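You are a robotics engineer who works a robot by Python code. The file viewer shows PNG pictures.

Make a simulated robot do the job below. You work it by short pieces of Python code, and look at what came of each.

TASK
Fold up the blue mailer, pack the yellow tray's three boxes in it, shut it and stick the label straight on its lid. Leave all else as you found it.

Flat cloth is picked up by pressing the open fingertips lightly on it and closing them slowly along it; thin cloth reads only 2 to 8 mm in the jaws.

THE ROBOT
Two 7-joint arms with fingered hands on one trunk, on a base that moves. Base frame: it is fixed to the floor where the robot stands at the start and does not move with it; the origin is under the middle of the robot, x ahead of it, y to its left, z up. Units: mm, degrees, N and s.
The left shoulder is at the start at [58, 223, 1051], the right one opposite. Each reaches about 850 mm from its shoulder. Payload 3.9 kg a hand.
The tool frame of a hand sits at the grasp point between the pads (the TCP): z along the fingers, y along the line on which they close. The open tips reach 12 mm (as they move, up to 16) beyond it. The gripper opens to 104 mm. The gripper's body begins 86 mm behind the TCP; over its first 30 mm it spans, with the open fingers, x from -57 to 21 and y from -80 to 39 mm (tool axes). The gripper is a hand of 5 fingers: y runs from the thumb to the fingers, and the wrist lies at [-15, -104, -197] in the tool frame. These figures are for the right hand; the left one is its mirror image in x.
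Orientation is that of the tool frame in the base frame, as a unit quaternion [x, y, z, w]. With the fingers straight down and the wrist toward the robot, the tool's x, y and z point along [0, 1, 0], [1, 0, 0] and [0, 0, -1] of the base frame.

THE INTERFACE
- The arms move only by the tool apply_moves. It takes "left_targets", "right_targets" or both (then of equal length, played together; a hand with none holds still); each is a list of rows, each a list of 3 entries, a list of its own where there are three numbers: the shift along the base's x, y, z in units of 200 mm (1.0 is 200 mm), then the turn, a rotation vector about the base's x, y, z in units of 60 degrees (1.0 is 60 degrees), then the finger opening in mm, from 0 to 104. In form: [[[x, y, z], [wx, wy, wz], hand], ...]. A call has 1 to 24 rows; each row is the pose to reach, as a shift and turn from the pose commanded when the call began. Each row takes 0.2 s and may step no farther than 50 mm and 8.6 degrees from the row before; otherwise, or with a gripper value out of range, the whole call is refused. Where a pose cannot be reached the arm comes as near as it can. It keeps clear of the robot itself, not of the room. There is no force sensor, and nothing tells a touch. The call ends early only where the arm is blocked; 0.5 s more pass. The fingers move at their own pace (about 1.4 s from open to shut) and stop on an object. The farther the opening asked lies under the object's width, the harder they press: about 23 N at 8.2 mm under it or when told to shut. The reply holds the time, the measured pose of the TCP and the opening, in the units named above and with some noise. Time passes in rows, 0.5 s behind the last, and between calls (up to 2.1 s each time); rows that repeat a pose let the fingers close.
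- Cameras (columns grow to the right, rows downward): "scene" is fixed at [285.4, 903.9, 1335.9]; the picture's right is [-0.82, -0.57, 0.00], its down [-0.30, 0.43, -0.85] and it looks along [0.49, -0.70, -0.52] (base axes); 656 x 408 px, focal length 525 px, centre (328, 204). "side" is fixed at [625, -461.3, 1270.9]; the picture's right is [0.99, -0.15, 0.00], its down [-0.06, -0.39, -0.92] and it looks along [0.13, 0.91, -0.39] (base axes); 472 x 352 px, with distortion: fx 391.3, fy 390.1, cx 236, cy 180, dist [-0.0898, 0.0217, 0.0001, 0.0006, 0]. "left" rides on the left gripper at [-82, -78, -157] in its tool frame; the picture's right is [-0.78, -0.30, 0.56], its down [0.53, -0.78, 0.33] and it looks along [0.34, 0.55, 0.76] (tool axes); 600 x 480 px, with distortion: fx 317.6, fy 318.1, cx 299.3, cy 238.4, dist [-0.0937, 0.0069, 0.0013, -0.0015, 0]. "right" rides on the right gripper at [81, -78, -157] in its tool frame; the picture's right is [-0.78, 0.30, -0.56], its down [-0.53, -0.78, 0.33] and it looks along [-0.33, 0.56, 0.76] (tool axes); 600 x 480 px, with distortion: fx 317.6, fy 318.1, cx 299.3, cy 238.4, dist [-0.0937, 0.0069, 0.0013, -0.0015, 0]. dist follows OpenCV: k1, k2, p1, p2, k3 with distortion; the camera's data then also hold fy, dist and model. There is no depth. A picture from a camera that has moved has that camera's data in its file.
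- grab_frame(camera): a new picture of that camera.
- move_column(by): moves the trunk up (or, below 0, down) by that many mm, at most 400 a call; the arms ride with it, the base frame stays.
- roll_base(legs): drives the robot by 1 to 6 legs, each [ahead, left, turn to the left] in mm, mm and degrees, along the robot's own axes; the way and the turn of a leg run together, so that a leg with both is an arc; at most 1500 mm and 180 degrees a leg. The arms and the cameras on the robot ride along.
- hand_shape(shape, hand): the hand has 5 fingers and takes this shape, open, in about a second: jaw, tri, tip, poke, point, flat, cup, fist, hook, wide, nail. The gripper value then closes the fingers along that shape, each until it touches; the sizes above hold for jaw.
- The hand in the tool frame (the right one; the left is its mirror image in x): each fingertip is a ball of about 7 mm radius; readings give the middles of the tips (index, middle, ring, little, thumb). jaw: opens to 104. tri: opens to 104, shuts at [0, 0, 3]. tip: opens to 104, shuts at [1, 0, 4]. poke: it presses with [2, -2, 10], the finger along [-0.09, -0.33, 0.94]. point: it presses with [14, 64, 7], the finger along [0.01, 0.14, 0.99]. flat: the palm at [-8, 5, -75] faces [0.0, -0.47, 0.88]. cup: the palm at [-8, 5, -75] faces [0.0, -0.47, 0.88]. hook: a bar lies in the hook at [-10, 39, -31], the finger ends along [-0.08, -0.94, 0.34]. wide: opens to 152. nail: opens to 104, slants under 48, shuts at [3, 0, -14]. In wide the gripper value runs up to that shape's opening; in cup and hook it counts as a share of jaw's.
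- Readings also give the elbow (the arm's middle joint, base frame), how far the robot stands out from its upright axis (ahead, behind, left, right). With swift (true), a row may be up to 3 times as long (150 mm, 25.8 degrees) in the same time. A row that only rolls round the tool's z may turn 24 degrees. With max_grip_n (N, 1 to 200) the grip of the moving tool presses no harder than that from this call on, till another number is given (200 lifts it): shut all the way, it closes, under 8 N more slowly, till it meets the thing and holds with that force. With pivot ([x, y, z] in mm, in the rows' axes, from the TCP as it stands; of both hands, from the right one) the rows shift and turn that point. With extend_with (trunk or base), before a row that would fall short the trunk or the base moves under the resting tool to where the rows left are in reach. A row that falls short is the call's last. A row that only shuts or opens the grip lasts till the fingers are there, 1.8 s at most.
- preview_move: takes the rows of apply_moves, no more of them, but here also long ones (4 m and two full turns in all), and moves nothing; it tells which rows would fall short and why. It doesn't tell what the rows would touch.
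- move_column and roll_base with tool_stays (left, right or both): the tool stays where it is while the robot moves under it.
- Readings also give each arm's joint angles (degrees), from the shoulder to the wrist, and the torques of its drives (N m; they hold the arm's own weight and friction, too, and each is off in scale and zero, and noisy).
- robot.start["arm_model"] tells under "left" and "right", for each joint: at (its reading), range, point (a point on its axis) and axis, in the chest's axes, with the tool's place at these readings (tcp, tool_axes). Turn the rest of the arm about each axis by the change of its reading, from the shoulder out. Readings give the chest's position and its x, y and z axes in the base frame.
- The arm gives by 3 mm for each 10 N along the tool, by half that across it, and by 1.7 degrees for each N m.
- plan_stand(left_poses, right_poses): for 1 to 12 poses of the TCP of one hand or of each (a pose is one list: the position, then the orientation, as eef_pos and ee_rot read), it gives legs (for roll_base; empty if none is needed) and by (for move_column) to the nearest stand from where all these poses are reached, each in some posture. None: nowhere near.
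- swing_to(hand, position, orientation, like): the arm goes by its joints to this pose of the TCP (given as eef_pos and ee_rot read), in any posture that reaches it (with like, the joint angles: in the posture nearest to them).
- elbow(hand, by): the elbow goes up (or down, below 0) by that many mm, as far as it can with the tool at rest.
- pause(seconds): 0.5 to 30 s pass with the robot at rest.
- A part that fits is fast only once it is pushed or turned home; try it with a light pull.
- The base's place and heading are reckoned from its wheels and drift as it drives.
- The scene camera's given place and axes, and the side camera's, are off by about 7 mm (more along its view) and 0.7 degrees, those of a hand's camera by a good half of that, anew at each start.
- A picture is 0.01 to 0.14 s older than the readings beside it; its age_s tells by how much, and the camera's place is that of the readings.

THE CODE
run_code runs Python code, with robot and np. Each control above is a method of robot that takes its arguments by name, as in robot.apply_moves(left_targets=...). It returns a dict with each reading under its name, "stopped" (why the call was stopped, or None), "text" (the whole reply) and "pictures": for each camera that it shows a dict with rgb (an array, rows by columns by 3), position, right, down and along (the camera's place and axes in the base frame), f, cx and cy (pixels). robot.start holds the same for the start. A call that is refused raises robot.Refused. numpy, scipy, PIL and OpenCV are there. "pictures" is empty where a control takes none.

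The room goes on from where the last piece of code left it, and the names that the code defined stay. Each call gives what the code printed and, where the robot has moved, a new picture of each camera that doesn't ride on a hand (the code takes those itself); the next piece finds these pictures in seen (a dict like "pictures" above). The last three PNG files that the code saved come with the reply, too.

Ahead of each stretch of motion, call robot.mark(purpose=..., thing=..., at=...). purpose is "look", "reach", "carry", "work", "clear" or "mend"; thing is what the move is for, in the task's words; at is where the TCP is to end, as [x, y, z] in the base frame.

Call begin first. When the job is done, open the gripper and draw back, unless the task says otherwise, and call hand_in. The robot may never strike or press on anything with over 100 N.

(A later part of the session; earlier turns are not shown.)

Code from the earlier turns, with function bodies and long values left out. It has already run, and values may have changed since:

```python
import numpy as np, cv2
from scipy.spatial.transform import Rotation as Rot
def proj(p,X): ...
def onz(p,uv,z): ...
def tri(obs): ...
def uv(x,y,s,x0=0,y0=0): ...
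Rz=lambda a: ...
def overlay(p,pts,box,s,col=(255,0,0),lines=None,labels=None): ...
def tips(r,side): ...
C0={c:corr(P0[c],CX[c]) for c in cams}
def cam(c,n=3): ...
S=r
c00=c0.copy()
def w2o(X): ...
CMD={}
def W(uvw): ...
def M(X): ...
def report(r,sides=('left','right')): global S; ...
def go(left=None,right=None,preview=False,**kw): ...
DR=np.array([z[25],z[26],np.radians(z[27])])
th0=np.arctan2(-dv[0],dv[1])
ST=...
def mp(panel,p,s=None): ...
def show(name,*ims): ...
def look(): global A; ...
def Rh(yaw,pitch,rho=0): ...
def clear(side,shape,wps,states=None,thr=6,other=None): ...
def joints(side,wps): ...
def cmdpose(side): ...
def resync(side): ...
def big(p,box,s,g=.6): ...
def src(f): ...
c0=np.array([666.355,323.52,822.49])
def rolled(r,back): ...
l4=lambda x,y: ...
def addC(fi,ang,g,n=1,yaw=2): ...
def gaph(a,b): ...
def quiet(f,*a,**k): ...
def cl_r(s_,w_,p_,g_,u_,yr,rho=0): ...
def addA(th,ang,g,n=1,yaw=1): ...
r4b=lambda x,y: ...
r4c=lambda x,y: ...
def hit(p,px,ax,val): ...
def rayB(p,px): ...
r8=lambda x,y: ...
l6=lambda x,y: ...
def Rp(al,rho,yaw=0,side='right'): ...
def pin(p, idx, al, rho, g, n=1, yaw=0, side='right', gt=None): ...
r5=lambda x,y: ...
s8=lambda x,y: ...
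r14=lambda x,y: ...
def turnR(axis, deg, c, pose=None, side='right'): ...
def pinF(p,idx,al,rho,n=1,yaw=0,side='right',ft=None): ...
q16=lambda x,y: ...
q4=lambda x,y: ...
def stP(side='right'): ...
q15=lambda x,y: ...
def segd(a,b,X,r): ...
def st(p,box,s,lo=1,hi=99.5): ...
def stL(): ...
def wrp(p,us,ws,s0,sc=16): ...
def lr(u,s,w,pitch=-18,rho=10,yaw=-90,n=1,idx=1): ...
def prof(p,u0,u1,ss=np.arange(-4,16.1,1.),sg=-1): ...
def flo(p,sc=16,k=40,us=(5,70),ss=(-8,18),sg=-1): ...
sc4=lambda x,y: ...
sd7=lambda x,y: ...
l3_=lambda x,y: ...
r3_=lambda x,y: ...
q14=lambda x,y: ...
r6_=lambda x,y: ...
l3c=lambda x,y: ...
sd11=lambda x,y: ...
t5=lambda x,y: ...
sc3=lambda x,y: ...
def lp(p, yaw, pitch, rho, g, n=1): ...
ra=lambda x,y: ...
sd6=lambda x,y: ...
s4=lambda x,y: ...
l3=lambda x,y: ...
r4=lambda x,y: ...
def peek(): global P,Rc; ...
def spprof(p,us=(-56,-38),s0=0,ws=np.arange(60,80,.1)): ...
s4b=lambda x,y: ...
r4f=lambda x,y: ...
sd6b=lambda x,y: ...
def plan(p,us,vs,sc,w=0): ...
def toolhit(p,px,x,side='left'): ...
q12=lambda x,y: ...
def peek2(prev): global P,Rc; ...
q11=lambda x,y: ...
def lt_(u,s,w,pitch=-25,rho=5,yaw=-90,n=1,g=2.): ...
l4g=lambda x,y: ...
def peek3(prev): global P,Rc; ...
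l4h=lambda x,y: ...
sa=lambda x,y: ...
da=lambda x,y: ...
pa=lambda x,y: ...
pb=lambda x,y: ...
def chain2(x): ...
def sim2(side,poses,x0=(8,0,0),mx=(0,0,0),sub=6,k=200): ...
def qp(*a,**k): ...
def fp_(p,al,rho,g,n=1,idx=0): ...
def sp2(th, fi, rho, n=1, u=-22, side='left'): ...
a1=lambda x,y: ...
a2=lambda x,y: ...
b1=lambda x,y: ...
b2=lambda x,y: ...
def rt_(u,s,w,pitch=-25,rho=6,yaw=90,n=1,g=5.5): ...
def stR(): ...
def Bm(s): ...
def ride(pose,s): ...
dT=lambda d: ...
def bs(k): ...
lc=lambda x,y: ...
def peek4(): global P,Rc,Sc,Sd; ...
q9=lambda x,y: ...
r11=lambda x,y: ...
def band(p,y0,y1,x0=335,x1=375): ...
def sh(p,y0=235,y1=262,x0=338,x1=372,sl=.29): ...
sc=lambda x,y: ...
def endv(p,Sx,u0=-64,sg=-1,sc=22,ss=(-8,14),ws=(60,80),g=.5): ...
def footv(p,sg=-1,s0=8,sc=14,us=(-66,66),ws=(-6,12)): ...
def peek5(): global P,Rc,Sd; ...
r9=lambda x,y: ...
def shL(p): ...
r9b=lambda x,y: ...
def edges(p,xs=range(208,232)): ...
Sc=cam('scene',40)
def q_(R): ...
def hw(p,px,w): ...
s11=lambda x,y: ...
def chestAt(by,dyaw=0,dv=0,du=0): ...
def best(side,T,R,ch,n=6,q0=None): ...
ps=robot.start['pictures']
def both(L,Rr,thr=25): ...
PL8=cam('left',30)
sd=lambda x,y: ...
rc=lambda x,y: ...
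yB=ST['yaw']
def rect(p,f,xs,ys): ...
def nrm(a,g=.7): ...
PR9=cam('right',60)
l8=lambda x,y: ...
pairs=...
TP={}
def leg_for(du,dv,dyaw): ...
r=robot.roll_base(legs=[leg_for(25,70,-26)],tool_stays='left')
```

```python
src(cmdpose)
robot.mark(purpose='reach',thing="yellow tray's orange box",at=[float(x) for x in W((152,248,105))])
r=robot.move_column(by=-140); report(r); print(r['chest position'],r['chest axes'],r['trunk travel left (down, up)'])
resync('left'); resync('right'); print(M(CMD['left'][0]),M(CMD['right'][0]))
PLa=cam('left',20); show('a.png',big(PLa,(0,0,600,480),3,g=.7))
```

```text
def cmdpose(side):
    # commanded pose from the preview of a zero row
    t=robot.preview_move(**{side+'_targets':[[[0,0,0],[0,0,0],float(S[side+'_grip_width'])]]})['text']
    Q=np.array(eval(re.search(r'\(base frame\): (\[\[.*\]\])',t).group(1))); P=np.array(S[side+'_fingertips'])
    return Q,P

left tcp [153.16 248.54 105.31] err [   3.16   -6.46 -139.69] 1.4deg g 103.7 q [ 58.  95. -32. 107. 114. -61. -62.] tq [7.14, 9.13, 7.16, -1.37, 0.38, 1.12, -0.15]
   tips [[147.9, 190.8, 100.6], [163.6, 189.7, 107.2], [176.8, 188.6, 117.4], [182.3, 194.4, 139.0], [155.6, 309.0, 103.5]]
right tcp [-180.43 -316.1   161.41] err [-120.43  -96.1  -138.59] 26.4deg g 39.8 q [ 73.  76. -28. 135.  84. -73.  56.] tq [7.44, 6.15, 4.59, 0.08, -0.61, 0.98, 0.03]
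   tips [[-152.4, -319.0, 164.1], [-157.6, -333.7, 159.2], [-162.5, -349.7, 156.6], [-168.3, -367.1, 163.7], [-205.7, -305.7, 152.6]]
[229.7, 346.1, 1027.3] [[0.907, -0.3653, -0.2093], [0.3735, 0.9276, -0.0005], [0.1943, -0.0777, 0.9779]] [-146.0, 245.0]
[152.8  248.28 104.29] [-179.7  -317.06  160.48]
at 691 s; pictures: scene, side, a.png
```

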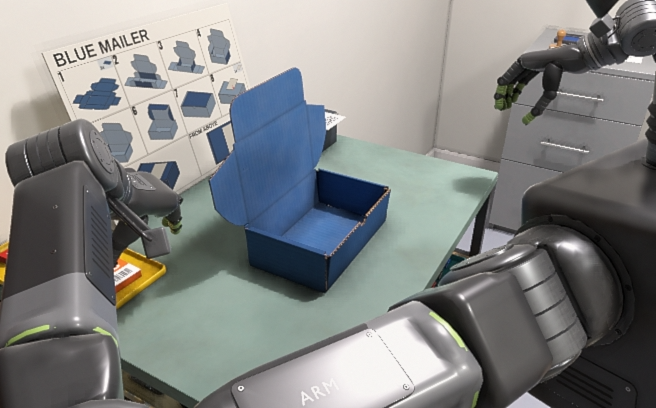

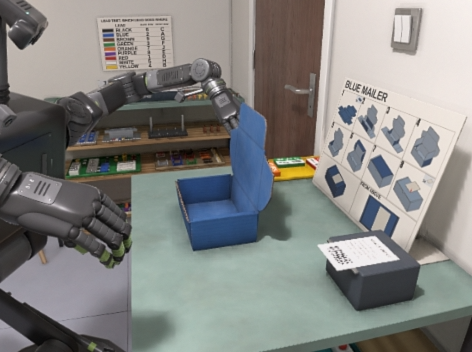

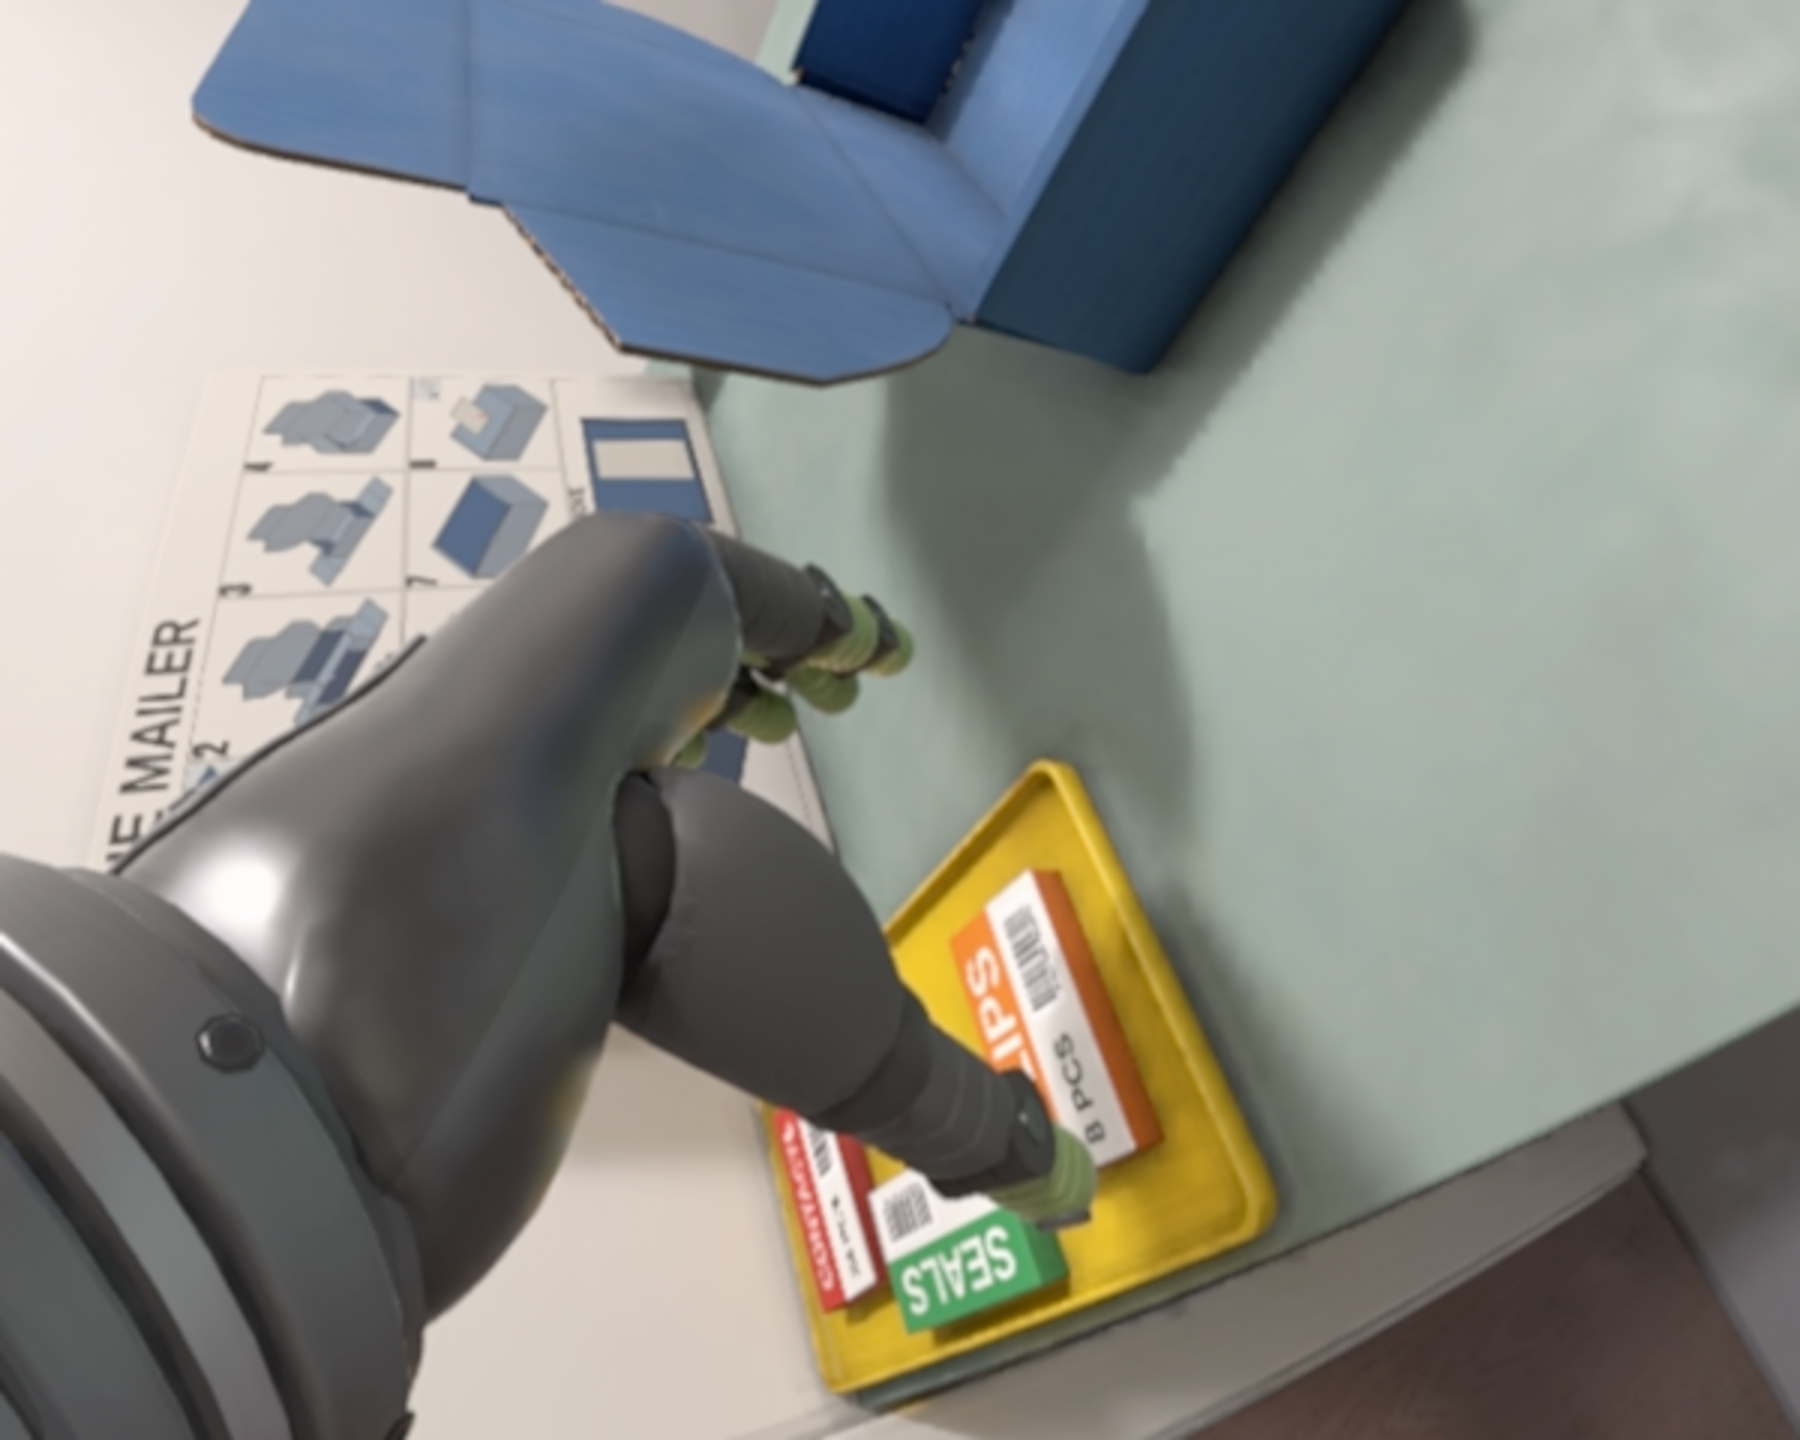

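```python
Sca=cam('scene',20); Sda=cam('side',20)
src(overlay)
show('a.png',overlay(Sca,tips(S,'right'),(485,60,565,135),9),overlay(Sda,tips(S,'right'),(55,205,145,275),9),overlay(Sca,tips(S,'left'),(150,200,195,245),9))
show('b.png',big(PLa,(250,245,435,475),7,g=.7))
```

```text
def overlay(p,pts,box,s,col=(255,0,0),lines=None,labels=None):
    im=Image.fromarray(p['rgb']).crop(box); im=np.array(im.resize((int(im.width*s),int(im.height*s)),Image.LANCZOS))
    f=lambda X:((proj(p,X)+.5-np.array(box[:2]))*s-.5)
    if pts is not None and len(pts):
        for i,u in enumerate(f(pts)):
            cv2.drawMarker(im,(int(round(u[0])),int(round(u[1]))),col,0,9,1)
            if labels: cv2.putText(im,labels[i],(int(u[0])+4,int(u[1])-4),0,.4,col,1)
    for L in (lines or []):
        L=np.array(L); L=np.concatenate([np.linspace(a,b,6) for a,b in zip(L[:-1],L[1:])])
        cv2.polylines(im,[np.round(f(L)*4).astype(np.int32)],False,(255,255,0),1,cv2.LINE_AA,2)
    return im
at 691 s; pictures: a.png, b.png
```

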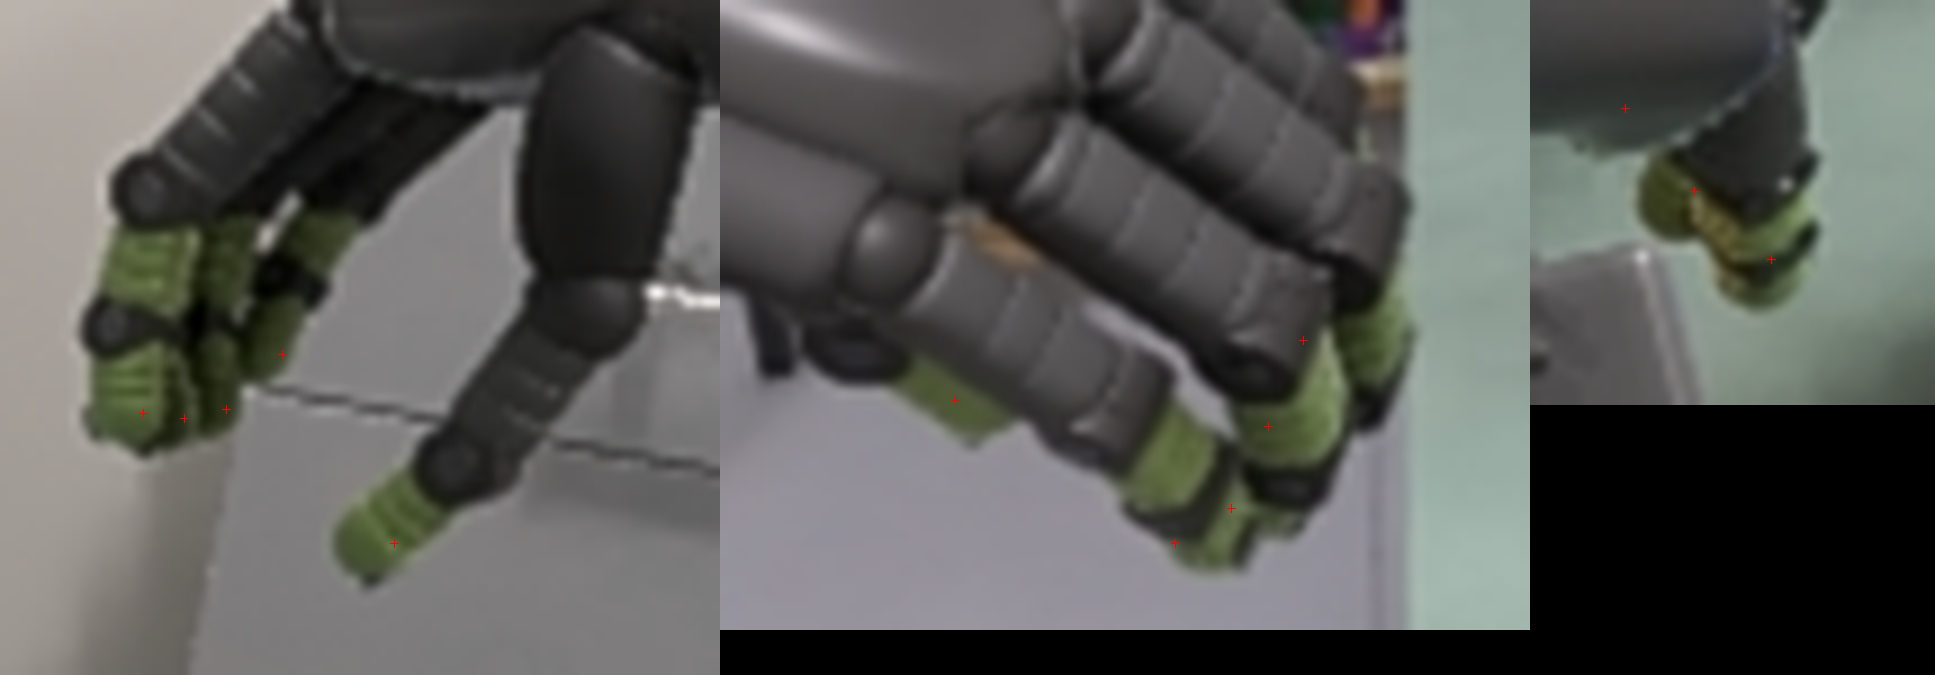

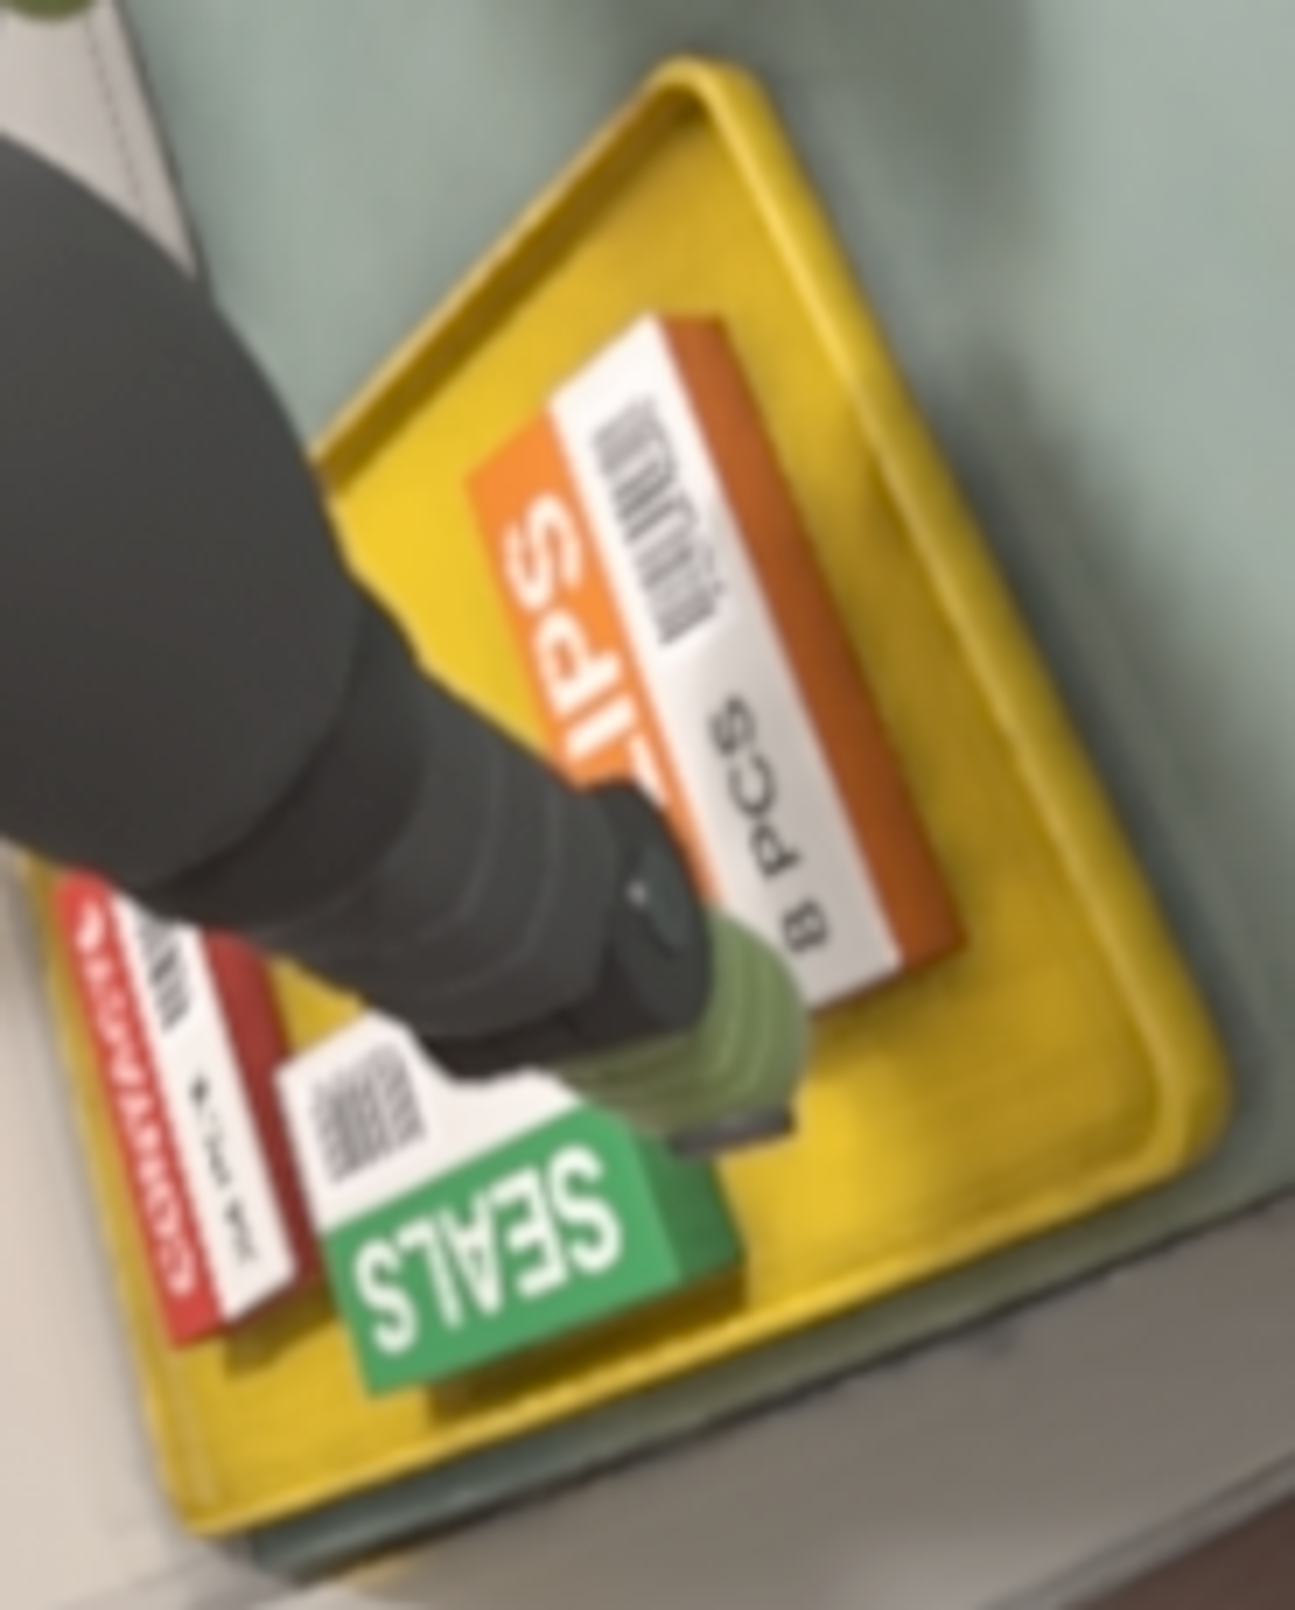

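```python
from scipy.optimize import least_squares
l7=lambda x,y:uv(x,y,7,250,245); l3=lambda x,y:uv(x,y,3)
newobs={'or FL':l7(903,968),'or FR':l7(655,314),'or BR':l7(465,478),'or FL foot':l7(968,940),'or FR foot':l7(722,318),'gr FL':l7(680,1285),'gr BR':l7(275,1070),'gr BL':l7(370,1398),'gr FL foot':l7(748,1255),'rd FL':l7(297,1275),'tray FR':l7(685,72),'tray FL':l7(1170,1150)}
tR,tL=tips(S,'right'),tips(S,'left')
tipobs=[(Sca,uv(368,543,9,485,60),tR[4]),(Sca,uv(125,413,9,485,60),tR[0]),(Sca,uv(1757-1530,270,9,150,200),tL[0]),(Sca,uv(1677-1530,200,9,150,200),tL[2])]
mobs=[(l3(622,347),mp('dustL',(236,155.3))),(l3(822,383),mp('dustL',(192.7,155.3))),(l3(1148,373),mp('base',(68,107,-2))),(l3(470,195),mp('lid',(264,97)))]
keys=list(newobs)
def o2n(X,d): return (np.array(X)-c0)@Rz(np.radians(d[2])).T+c0+[d[0],d[1],d[3]]
def n2o(X,d): return (np.array(X)-c0-[d[0],d[1],d[3]])@Rz(np.radians(d[2]))+c0
def resd(x):
    d=x[:4]; r=[d[3]/1.5]
    for p,u_,X in tipobs: r+=list((proj(p,n2o(X,d)[None])[0]-u_)/.7)
    for u_,X in mobs: r+=list((proj(PLa,o2n(W(X),d)[None])[0]-u_)/2.)
    for i,k in enumerate(keys):
        X=x[4+3*i:7+3*i]; a,b=pairs[k]
        r+=list((proj(Sc,X[None])[0]-s11(*a))/1.2)+list((proj(PL8,X[None])[0]-l8(*b))/.8)+list((proj(PLa,o2n(X,d)[None])[0]-newobs[k])/.8)
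    return np.array(r)
s_=least_squares(resd,np.r_[0,0,0,0,np.concatenate([W(TP[k]) for k in keys])]); dd=s_.x[:4]; print('drift',dd.round(2),'rms',np.sqrt((s_.fun**2).mean()).round(2)); print(s_.fun[:17].round(1))
for i,k in enumerate(keys): print(k,M(o2n(s_.x[4+3*i:7+3*i],dd)).round(1),'L-only@14',M(onz(PLa,newobs[k],c0[2]+(14 if 'foot' not in k else 1))).round(1))
```

```text
drift [-0.67 -2.8  -0.51  0.16] rms 1.91
[  0.1   0.9  -0.2  -0.5   0.   -0.1   0.7 -10.9 -12.2  -0.9  -0.1  -1.4   0.2  -1.5   1.2  -0.9   0.4]
or FL [225.5 294.4  12.7] L-only@14 [223.5 294.5  14. ]
or FR [218.5 206.7  13.4] L-only@14 [217.3 207.2  14. ]
or BR [268.6 203.7  14.4] L-only@14 [268.3 203.7  14. ]
or FL foot [225.3 293.5   1.3] L-only@14 [224.4 293.2   1. ]
or FR foot [217.1 209.1   3.8] L-only@14 [218.4 207.4   1. ]
gr FL [288.2 314.5  12.6] L-only@14 [285.2 314.8  14. ]
gr BR [372.  259.2  14.5] L-only@14 [371.7 259.   14. ]
gr BL [373.3 311.   13.7] L-only@14 [371.4 310.9  14. ]
gr FL foot [287.5 313.9   0.8] L-only@14 [285.8 314.    1. ]
rd FL [387.9 289.3  12.2] L-only@14 [383.3 289.3  14. ]
tray FR [198.7 180.1   9. ] L-only@14 [193.4 184.1  14. ]
tray FL [202.7 323.3   8.4] L-only@14 [197.6 323.7  14. ]
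at 691 s; pictures: none, as the robot has not moved
```

```python
tipobs=tipobs[:3]
s_=least_squares(resd,s_.x); dd=s_.x[:4]; print('drift',dd.round(2),'rms',np.sqrt((s_.fun**2).mean()).round(2)); print(s_.fun[:15].round(1))
NP={k:M(o2n(s_.x[4+3*i:7+3*i],dd)) for i,k in enumerate(keys)}
for k in keys: print(k,NP[k].round(1),'L-only@13',M(onz(PLa,newobs[k],c0[2]+(13 if 'foot' not in k else .5))).round(1))
print(c00,DR)
def apply_drift(d):
    global yB
    t=o2n(w2o(c00),d)-c00; DR[0],DR[1],DR[2]=t[0],t[1],DR[2]+np.radians(d[2])
    X=M(o2n(W([ST['u'],ST['v'],0]),d)); ST.update(u=X[0],v=X[1],yaw=ST['yaw']+d[2]); yB=ST['yaw']
apply_drift(dd); print(DR,{k:round(ST[k],1) for k in('u','v','yaw')})
for k,(a) in (('or BL',(730,930)),('gr FR',(872,790)),('rd FR',(752,322)),('rd BR',(520,230)),('rd FL',(205,662))):
    print(k,M(o2n(onz(Sc,s11(*a),c0[2]+13),dd)).round(1), M(o2n(onz(PL8,l8(*pairs[k][1]),c0[2]+13),dd)).round(1) if k in pairs else '')
print('rd BL',M(onz(PLa,l7(172,1350),c0[2]+13)).round(1),'tray BL',M(onz(PLa,l7(190,1525),c0[2]+8)).round(1))
```

```text
drift [-1.36 -3.69 -0.4  -1.26] rms 0.55
[-0.8  0.8 -1.  -0.6 -0.8 -1.6 -0.6  0.4 -0.8 -0.2 -0.4 -0.8  0.8  0.4 -0.1]
or FL [222.3 294.8  15.2] L-only@13 [224.5 294.3  13. ]
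or FR [215.5 208.1  15.8] L-only@13 [218.3 206.6  13. ]
or BR [264.7 205.4  17.1] L-only@13 [269.5 203.1  13. ]
or FL foot [222.2 293.9   3.8] L-only@13 [224.9 293.1   0.5]
or FR foot [214.2 210.4   6.2] L-only@13 [218.9 207.1   0.5]
gr FL [284.4 314.7  14.9] L-only@13 [286.5 314.7  13. ]
gr BR [367.2 260.2  16.8] L-only@13 [373.4 258.7  13. ]
gr BL [369.  311.4  15.7] L-only@13 [373.1 310.8  13. ]
gr FL foot [283.8 314.2   3.1] L-only@13 [286.4 313.9   0.5]
rd FL [383.3 289.9  14.2] L-only@13 [385.1 289.1  13. ]
tray FR [196.3 181.5  10.9] L-only@13 [194.2 183.4  13. ]
tray FL [200.  323.3  10.7] L-only@13 [198.5 323.6  13. ]
[667.1  321.42 821.96] [-0.6   2.34  0.  ]
[-1.96 -1.36 -0.  ] {'u': np.float64(31.2), 'v': np.float64(-6.8), 'yaw': np.float64(0.8)}
or BL [278.5 288.5  11.7] [275.3 291.   11.7]
gr FR [286.2 260.7  11.7] [282.8 263.5  11.7]
rd FR [393.3 196.7  11.7] [387.2 201.9  11.7]
rd BR [445.2 198.   11.7] 
rd FL [389.  287.4  11.7] [385.8 290.4  11.7]
rd BL [437.6 289.6  13. ] tray BL [458.6 317.1   8. ]
at 691 s; pictures: none, as the robot has not moved
```

```python
def pk(c,yaw,rho,wt,g=88):
    # left pinch: closing axis at 'yaw', thumb and lowest finger at height wt, over centre c
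    y=g/2+7.5; th=np.array([0,-y,2.4]); fs=np.array([[-6,y,3.3],[11,y,4.4]])
    R=Rh(yaw,0,rho); Rm_=Rz(th0).T@R; dz=(Rm_@th)[2]-(fs@Rm_.T)[:,2].min()
    R=Rh(yaw,0,rho); ax=Rz(th0+np.radians(yaw))@np.array([0,-1,0]); R=Rot.from_rotvec(ax*dz/(2*y)).as_matrix()@R
    Rm_=Rz(th0).T@R; mid=Rm_@np.array([0 if rho<12 else -2.,0,3]); T=np.array([c[0]-mid[0],c[1]-mid[1],wt-(Rm_@th)[2]])
    return T,R
def tipsM(T,R,g): 
    y=g/2+7.5; return (np.array([[-6,y,3.3],[11,y,4.4],[28,y,0],[43,y-2,-15],[0,-y,2.4]])@(Rz(th0).T@R).T+T).round(1).tolist()
To,Ro=pk((243,250),-94.3,4,9.8); print(To,tipsM(To,Ro,97))
L=[(To+[-22,0,42],Ro,98.,4),(To+[-3,0,14],Ro,97.,2)]
joints('left',L+[(To,Ro,97.,2)])
Tp,Rp=pk((ST['u']+1,ST['v']),-90+ST['yaw'],4,9.0)
L2=[(To+[-5,0,30],Ro,0.,2),((130,258,95),Ro,0.,4),((40,225,108),Rp,0.,3),((24,130,110),Rp,0.,3),((28,25,100),Rp,0.,3),(Tp+[0,2,55],Rp,0.,2),(Tp+[0,0,8],Rp,0.,2)]
joints('left',L+L2)
clear('left','jaw',[w[:2]+(90.,)+w[3:] for w in L+L2],None,thr=16)
go(left=L+[(To,Ro,97.,2)]+L2,preview=True)
```

```text
[242.79 250.05  12.85] [[232.9, 194.6, 9.9], [249.8, 193.3, 9.9], [266.5, 192.1, 15.5], [280.5, 193.3, 31.5], [247.2, 305.8, 9.7]]
0 [55, 85, -25, 98, 110, -72, -61] 0.0 [-120.  514.  185.]
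1 [66, 79, -33, 89, 108, -80, -62] 0.0 [-92. 492. 167.]
2 [78, 74, -46, 79, 110, -85, -65] 0.0 [-70. 473. 168.]
3 [86, 69, -56, 68, 112, -89, -69] 0.0 [-48. 449. 173.]
4 [86, 68, -56, 65, 111, -88, -71] 0.0 [-43. 442. 169.]
5 [84, 66, -55, 62, 110, -88, -73] 0.0 [-38. 434. 163.]
6 [83, 65, -54, 61, 110, -88, -74] 0.0 [-37. 433. 160.]
7 [82, 65, -54, 61, 109, -87, -75] 0.0 [-37. 432. 156.]
0 [55, 85, -25, 98, 110, -72, -61] 0.0 [-120.  514.  185.]
1 [66, 79, -33, 89, 108, -80, -62] 0.0 [-92. 492. 167.]
2 [78, 74, -46, 79, 110, -85, -65] 0.0 [-70. 473. 168.]
3 [86, 69, -56, 68, 112, -89, -69] 0.0 [-48. 449. 173.]
4 [86, 68, -56, 65, 111, -88, -71] 0.0 [-43. 442. 169.]
5 [84, 66, -55, 62, 110, -88, -73] 0.0 [-38. 434. 163.]
6 [86, 66, -56, 62, 110, -89, -73] 0.0 [-38. 435. 167.]
7 [87, 66, -57, 62, 111, -89, -72] 0.0 [-38. 435. 171.]
8 [86, 71, -56, 71, 113, -88, -68] 0.0 [-56. 458. 175.]
9 [84, 76, -54, 79, 115, -87, -64] 0.0 [-73. 477. 180.]
10 [82, 80, -52, 86, 117, -87, -61] 0.0 [-91. 493. 185.]
11 [80, 84, -49, 92, 119, -86, -58] 0.0 [-109.  507.  192.]
12 [77, 89, -47, 101, 121, -82, -52] 0.0 [-129.  520.  201.]
13 [77, 93, -47, 109, 122, -78, -47] 0.0 [-148.  530.  211.]
14 [81, 96, -50, 116, 122, -75, -41] 0.0 [-164.  538.  217.]
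15 [80, 91, -47, 119, 118, -74, -34] 0.0 [-142.  527.  208.]
16 [80, 86, -45, 121, 114, -75, -27] 0.0 [-115.  511.  196.]
17 [84, 80, -47, 122, 110, -75, -20] 0.0 [-90. 492. 188.]
18 [90, 74, -54, 121, 105, -75, -15] 0.0 [-63. 467. 186.]
19 [94, 68, -60, 120, 102, -73, -10] 0.0 [-40. 441. 188.]
20 [97, 62, -64, 118, 98, -72, -6] 0.0 [-20. 412. 191.]
21 [95, 59, -66, 118, 95, -70, -5] 0.0 [-14. 401. 185.]
22 [93, 57, -67, 117, 92, -69, -4] 0.0 [ -9. 390. 177.]
23 [90, 57, -67, 117, 89, -67, -5] 0.0 [-11. 392. 165.]
24 [86, 57, -66, 118, 86, -65, -5] 0.0 [-13. 393. 152.]
0 wp 0 {}
1 wp 0 {}
2 wp 0 {}
3 wp 0 {}
4 wp 1 {}
5 wp 1 {}
6 wp 2 {}
7 wp 2 {}
8 wp 3 {}
9 wp 3 {}
10 wp 3 {}
11 wp 3 {}
12 wp 4 {}
13 wp 4 {}
14 wp 4 {}
15 wp 5 {}
16 wp 5 {}
17 wp 5 {}
18 wp 6 {}
19 wp 6 {}
20 wp 6 {}
21 wp 7 {}
22 wp 7 {}
23 wp 8 {}
24 wp 8 {'base': (9.7, 't2'), 'table': (11.7, 't2')}
27 rows: every row is in reach
left fingertips at the last pose, as now bent (base frame): [[699.0, 261.0, 840.0], [716.0, 262.0, 840.0], [732.0, 264.0, 846.0], [744.0, 270.0, 863.0], [693.0, 379.0, 840.0]]
at 691 s; pictures: scene, side
```

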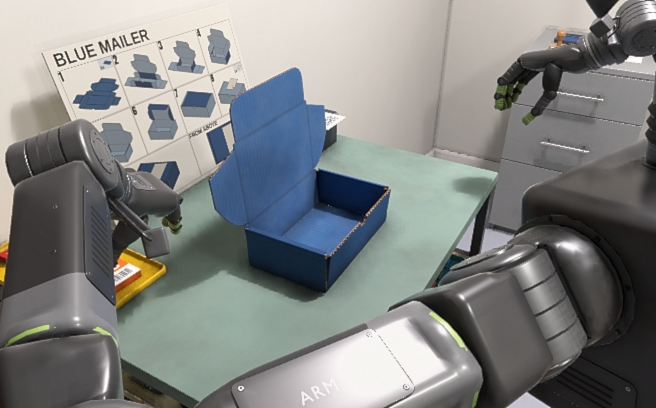

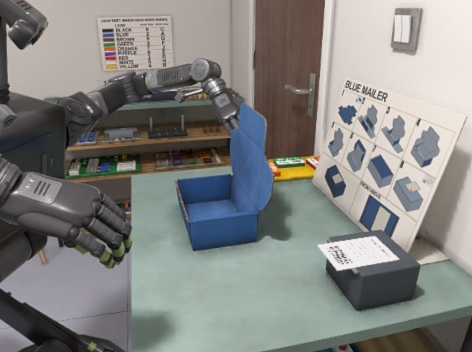

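```python
robot.mark(purpose='reach',thing="yellow tray's orange box",at=[float(x) for x in W(To)])
go(left=L,max_grip_n=8)
P=cam('left',12)
def boxlines(c,yaw,w0,h=12,a=25.2,b=43.7):
    R2_=Rz(np.radians(yaw)); top=[W(np.array([c[0],c[1],w0+h])+R2_@[x,y,0]) for x,y in((-a,-b),(a,-b),(a,b),(-a,b),(-a,-b))]
    return [top]+[[t,t-[0,0,h]] for t in top[:4]]
show('a.png',overlay(P,tips(S,'left'),(200,150,440,450),5,lines=boxlines((244.5,250),-4.3,1.5)))
```

```text
left tcp [239.04 248.13  26.01] err [-0.75 -1.93 -0.84] 0.3deg g 95.8 q [ 73.  61. -34.  63.  99. -95. -71.] tq [14.9, 6.15, 5.65, 2.36, 0.74, 0.48, -0.22]
   tips [[228.1, 194.3, 21.8], [246.0, 191.0, 24.2], [262.9, 190.6, 28.3], [275.6, 190.1, 47.4], [244.0, 304.5, 23.7]]
right tcp [-179.7  -316.97  159.81] err [ 0.    0.09 -0.67] 0.2deg g 39.8 q [ 73.  76. -28. 135.  85. -73.  56.] tq [7.72, 5.36, 5.01, -0.48, -0.45, 0.9, 0.15]
   tips [[-151.6, -319.9, 162.4], [-156.8, -334.6, 157.5], [-161.8, -350.5, 154.8], [-167.5, -367.9, 161.9], [-205.0, -306.6, 151.1]]
  >> left joints allow a turn about the tool's z of: [40.0, -250.0]
at 693 s; pictures: scene, side, a.png
```

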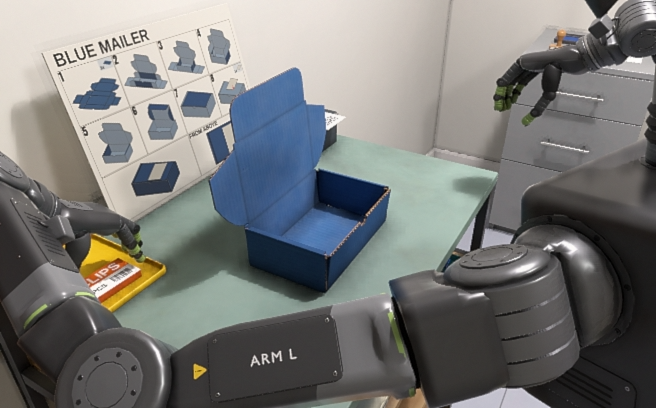

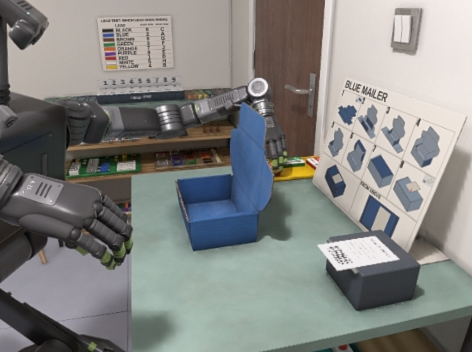

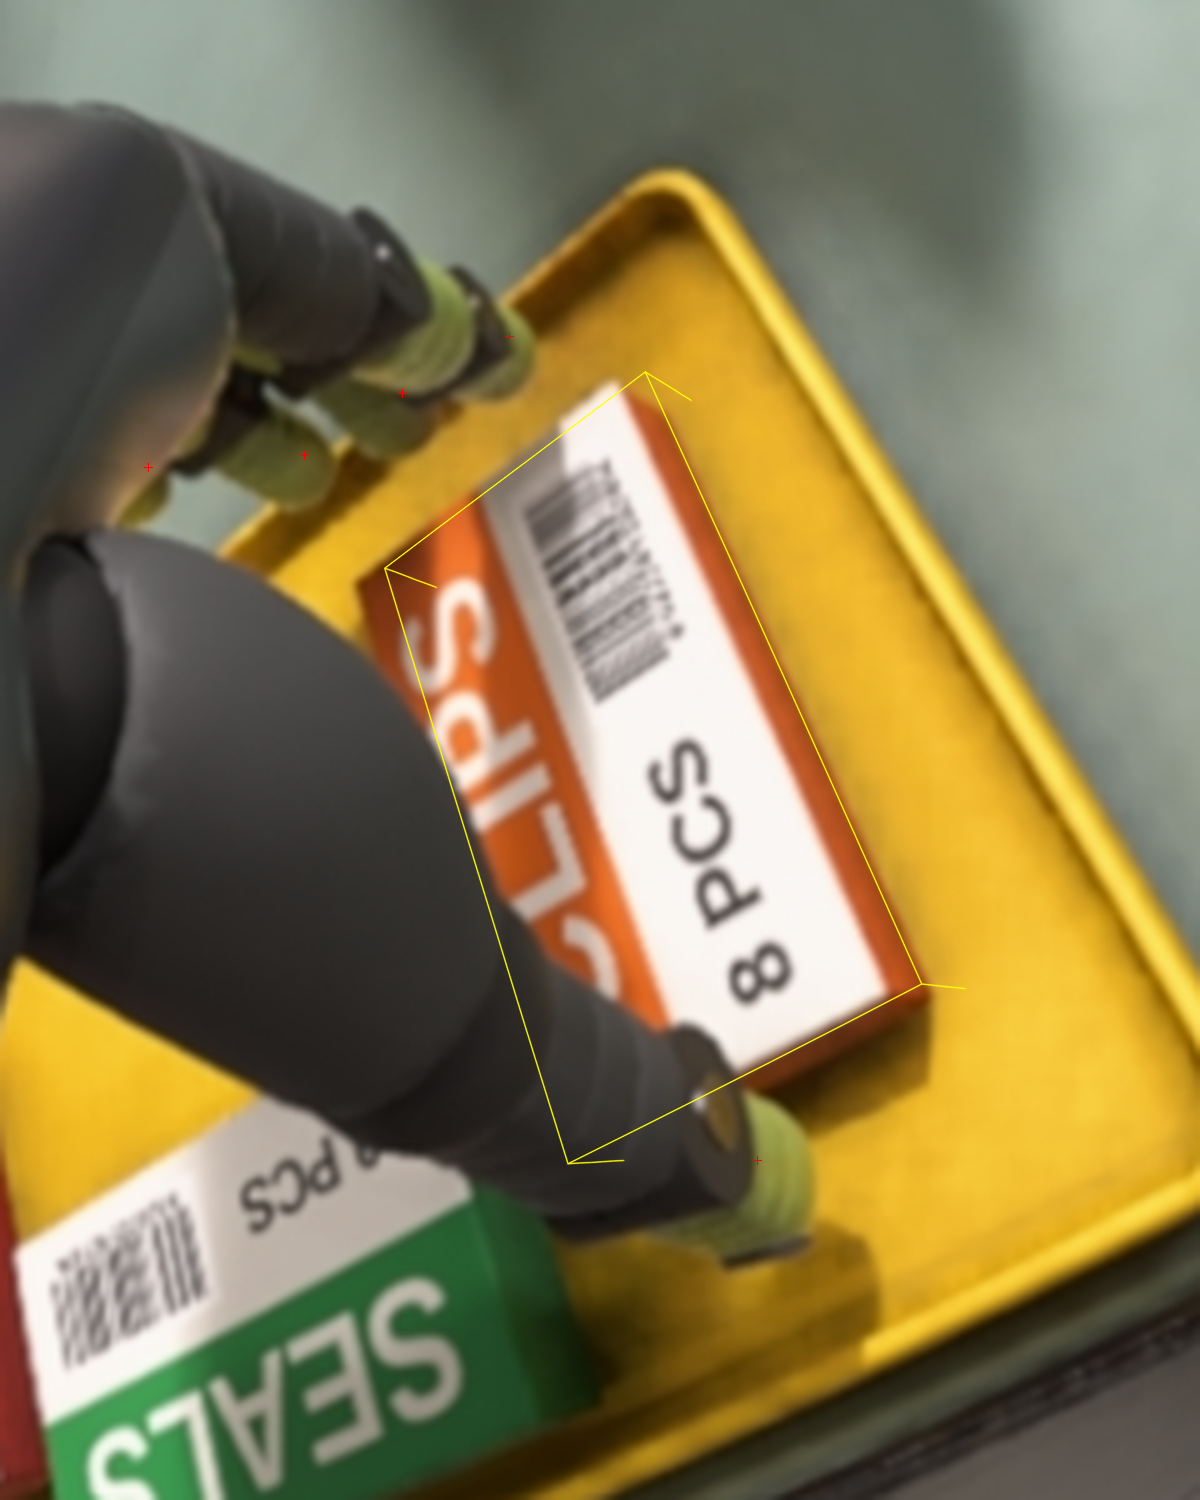

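```python
l5=lambda x,y:uv(x,y,5,200,150)
for k,px in (('or FL',l5(888,992)),('or FR',l5(617,382)),('or BR',l5(355,582)),('or FL foot',l5(932,998))):
    X=tri([(P,px),(PLa,newobs[k])]); print(k,M(X[0]).round(1),X[1],M(onz(P,px,c0[2]+(13 if 'foot' not in k else 1))).round(1))
print(S['left_fingertips'],M(P['position']),M(PLa['position']))
```

```text
or FL [227.9 293.6   9.7] [0.2, 0.2] [226.7 294.2  13. ]
or FR [221.3 204.5  10.2] [0.4, 0.4] [220.5 206.2  13. ]
or BR [274.5 200.2   9.4] [0.5, 0.5] [272.4 202.6  13. ]
or FL foot [228.6 292.8  -3.5] [0.4, 0.4] [226.9 294.3   1. ]
[[-7.1, 54.4, 4.6], [11.2, 56.4, 3.5], [28.3, 55.5, 0.7], [42.3, 55.4, -17.5], [0.5, -56.6, 1.4]] [161.99 337.27 179.85] [ 19.07 330.91 215.47]
at 693 s; pictures: none, as the robot has not moved
```

```python
To=To+[4.5,-.5,-1.]
go(left=[(To+[0,0,5],Ro,93.8,1),(To,Ro,93.8,2),(None,None,70.,2)],max_grip_n=8)
P=cam('left',8); show('a.png',overlay(P,tips(S,'left'),(200,150,440,450),4,lines=boxlines((249,248),-4.3,0)))
```

```text
left tcp [247.58 250.51  13.61] err [0.28 0.95 1.76] 0.2deg g 88.7 q [ 73.  60. -34.  60.  98. -94. -73.] tq [14.03, 5.17, 5.06, 2.24, 0.76, 0.43, -0.17]
   tips [[237.1, 198.3, 9.0], [254.3, 197.9, 11.2], [271.2, 197.1, 15.5], [285.0, 197.9, 33.8], [251.4, 299.3, 9.4]]
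right tcp [-179.71 -317.17  159.61] err [-0.01 -0.11 -0.87] 0.2deg g 39.8 q [ 73.  76. -28. 135.  84. -73.  56.] tq [7.77, 5.43, 4.55, -0.02, -0.4, 0.84, 0.12]
   tips [[-151.6, -320.1, 162.2], [-156.8, -334.8, 157.3], [-161.8, -350.7, 154.6], [-167.5, -368.1, 161.7], [-205.1, -306.8, 150.9]]
  >> left joints allow a turn about the tool's z of: [40.0, -250.0]
at 695 s; pictures: scene, side, a.png
```

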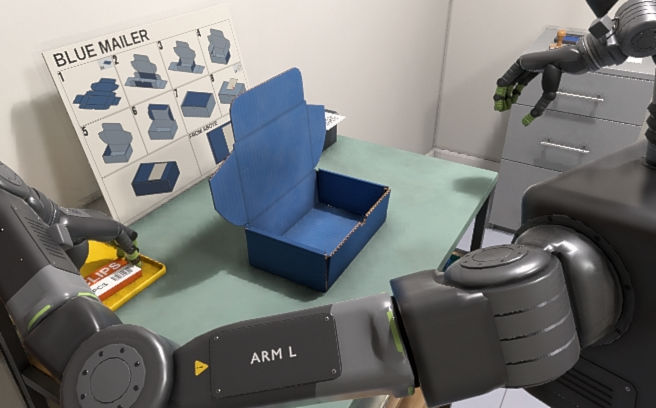

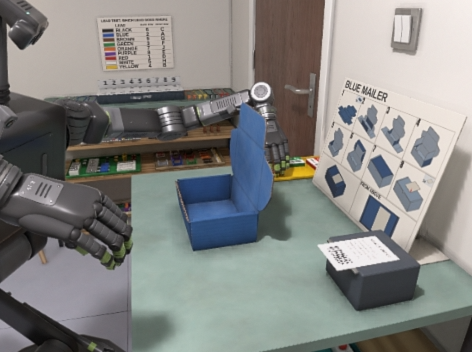

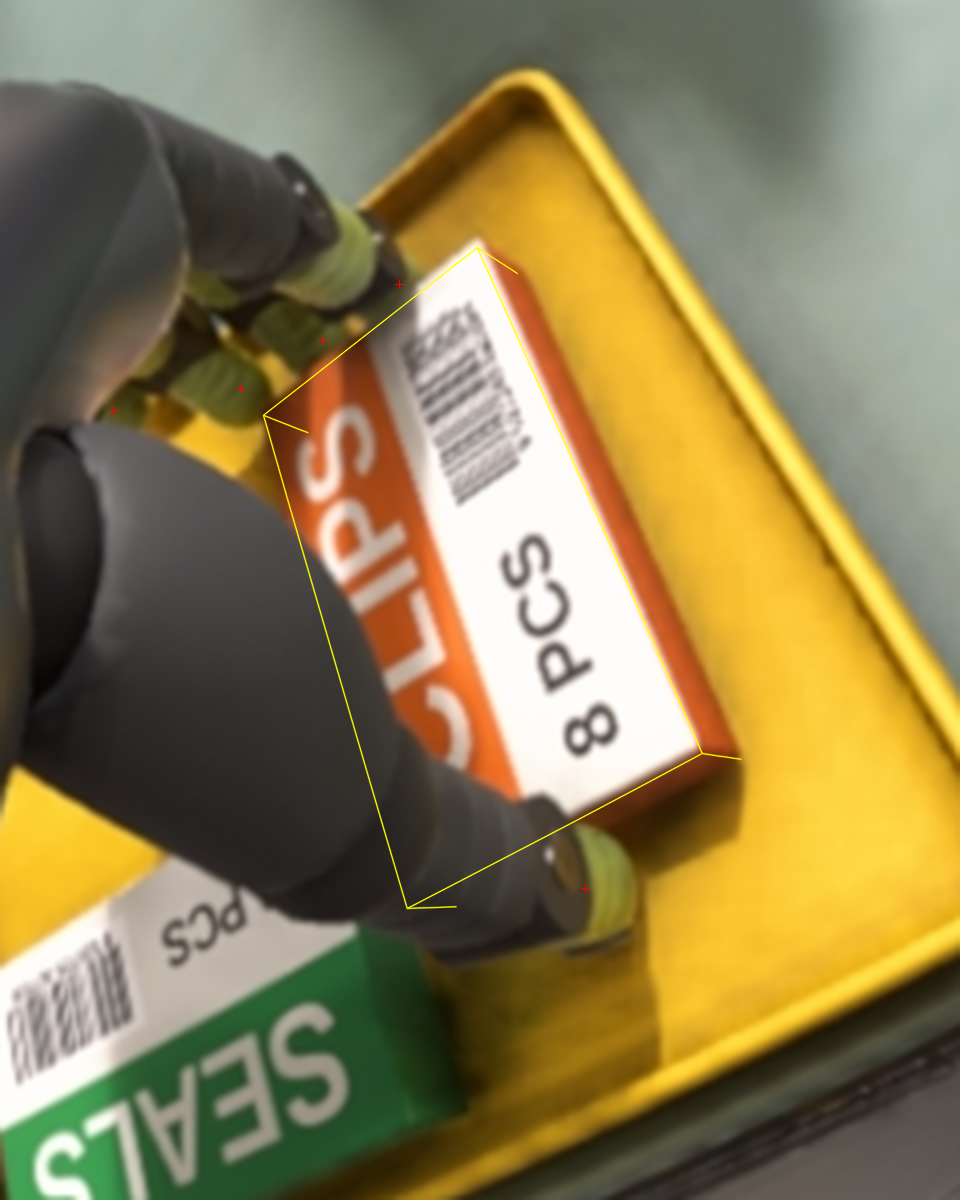

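```python
Tp=np.array([ST['u']+.5,ST['v']+1.5,11.5])
L2=[(To+[-2,0,14],Ro,None,1),(To+[-12,0,42],Ro,None,1),((140,258,92),Ro,None,3),((45,225,108),Rp,None,3),((24,135,112),Rp,None,3),((28,30,102),Rp,None,3),(Tp+[0,4,58],Rp,None,2),(Tp+[0,0,10],Rp,None,3)]
robot.mark(purpose='carry',thing="yellow tray's orange box into the blue mailer",at=[float(x) for x in W(Tp)])
go(left=L2); look()
```

```text
left tcp [31.11 -6.39 23.31] err [-0.57 -1.09  1.81] 0.1deg g 88.1 q [ 67.  49. -41. 119.  79. -80.  -7.] tq [13.94, 4.04, 6.78, 1.36, 0.12, 1.19, -0.22]
   tips [[26.0, -57.9, 19.7], [43.3, -57.4, 20.8], [58.0, -56.1, 25.7], [73.2, -53.1, 40.9], [31.1, 40.8, 18.5]]
right tcp [-179.32 -318.41  159.71] err [ 0.38 -1.35 -0.77] 0.2deg g 39.8 q [ 73.  76. -28. 135.  85. -74.  56.] tq [7.58, 6.06, 5.0, -0.45, -0.43, 0.95, 0.02]
   tips [[-151.2, -321.3, 162.3], [-156.4, -336.0, 157.4], [-161.4, -351.9, 154.7], [-167.2, -369.4, 161.8], [-204.7, -308.0, 151.0]]
  >> left joints allow a turn about the tool's z of: [180.0, -180.0]
at 699 s; pictures: scene, side, a.png, b.png
```

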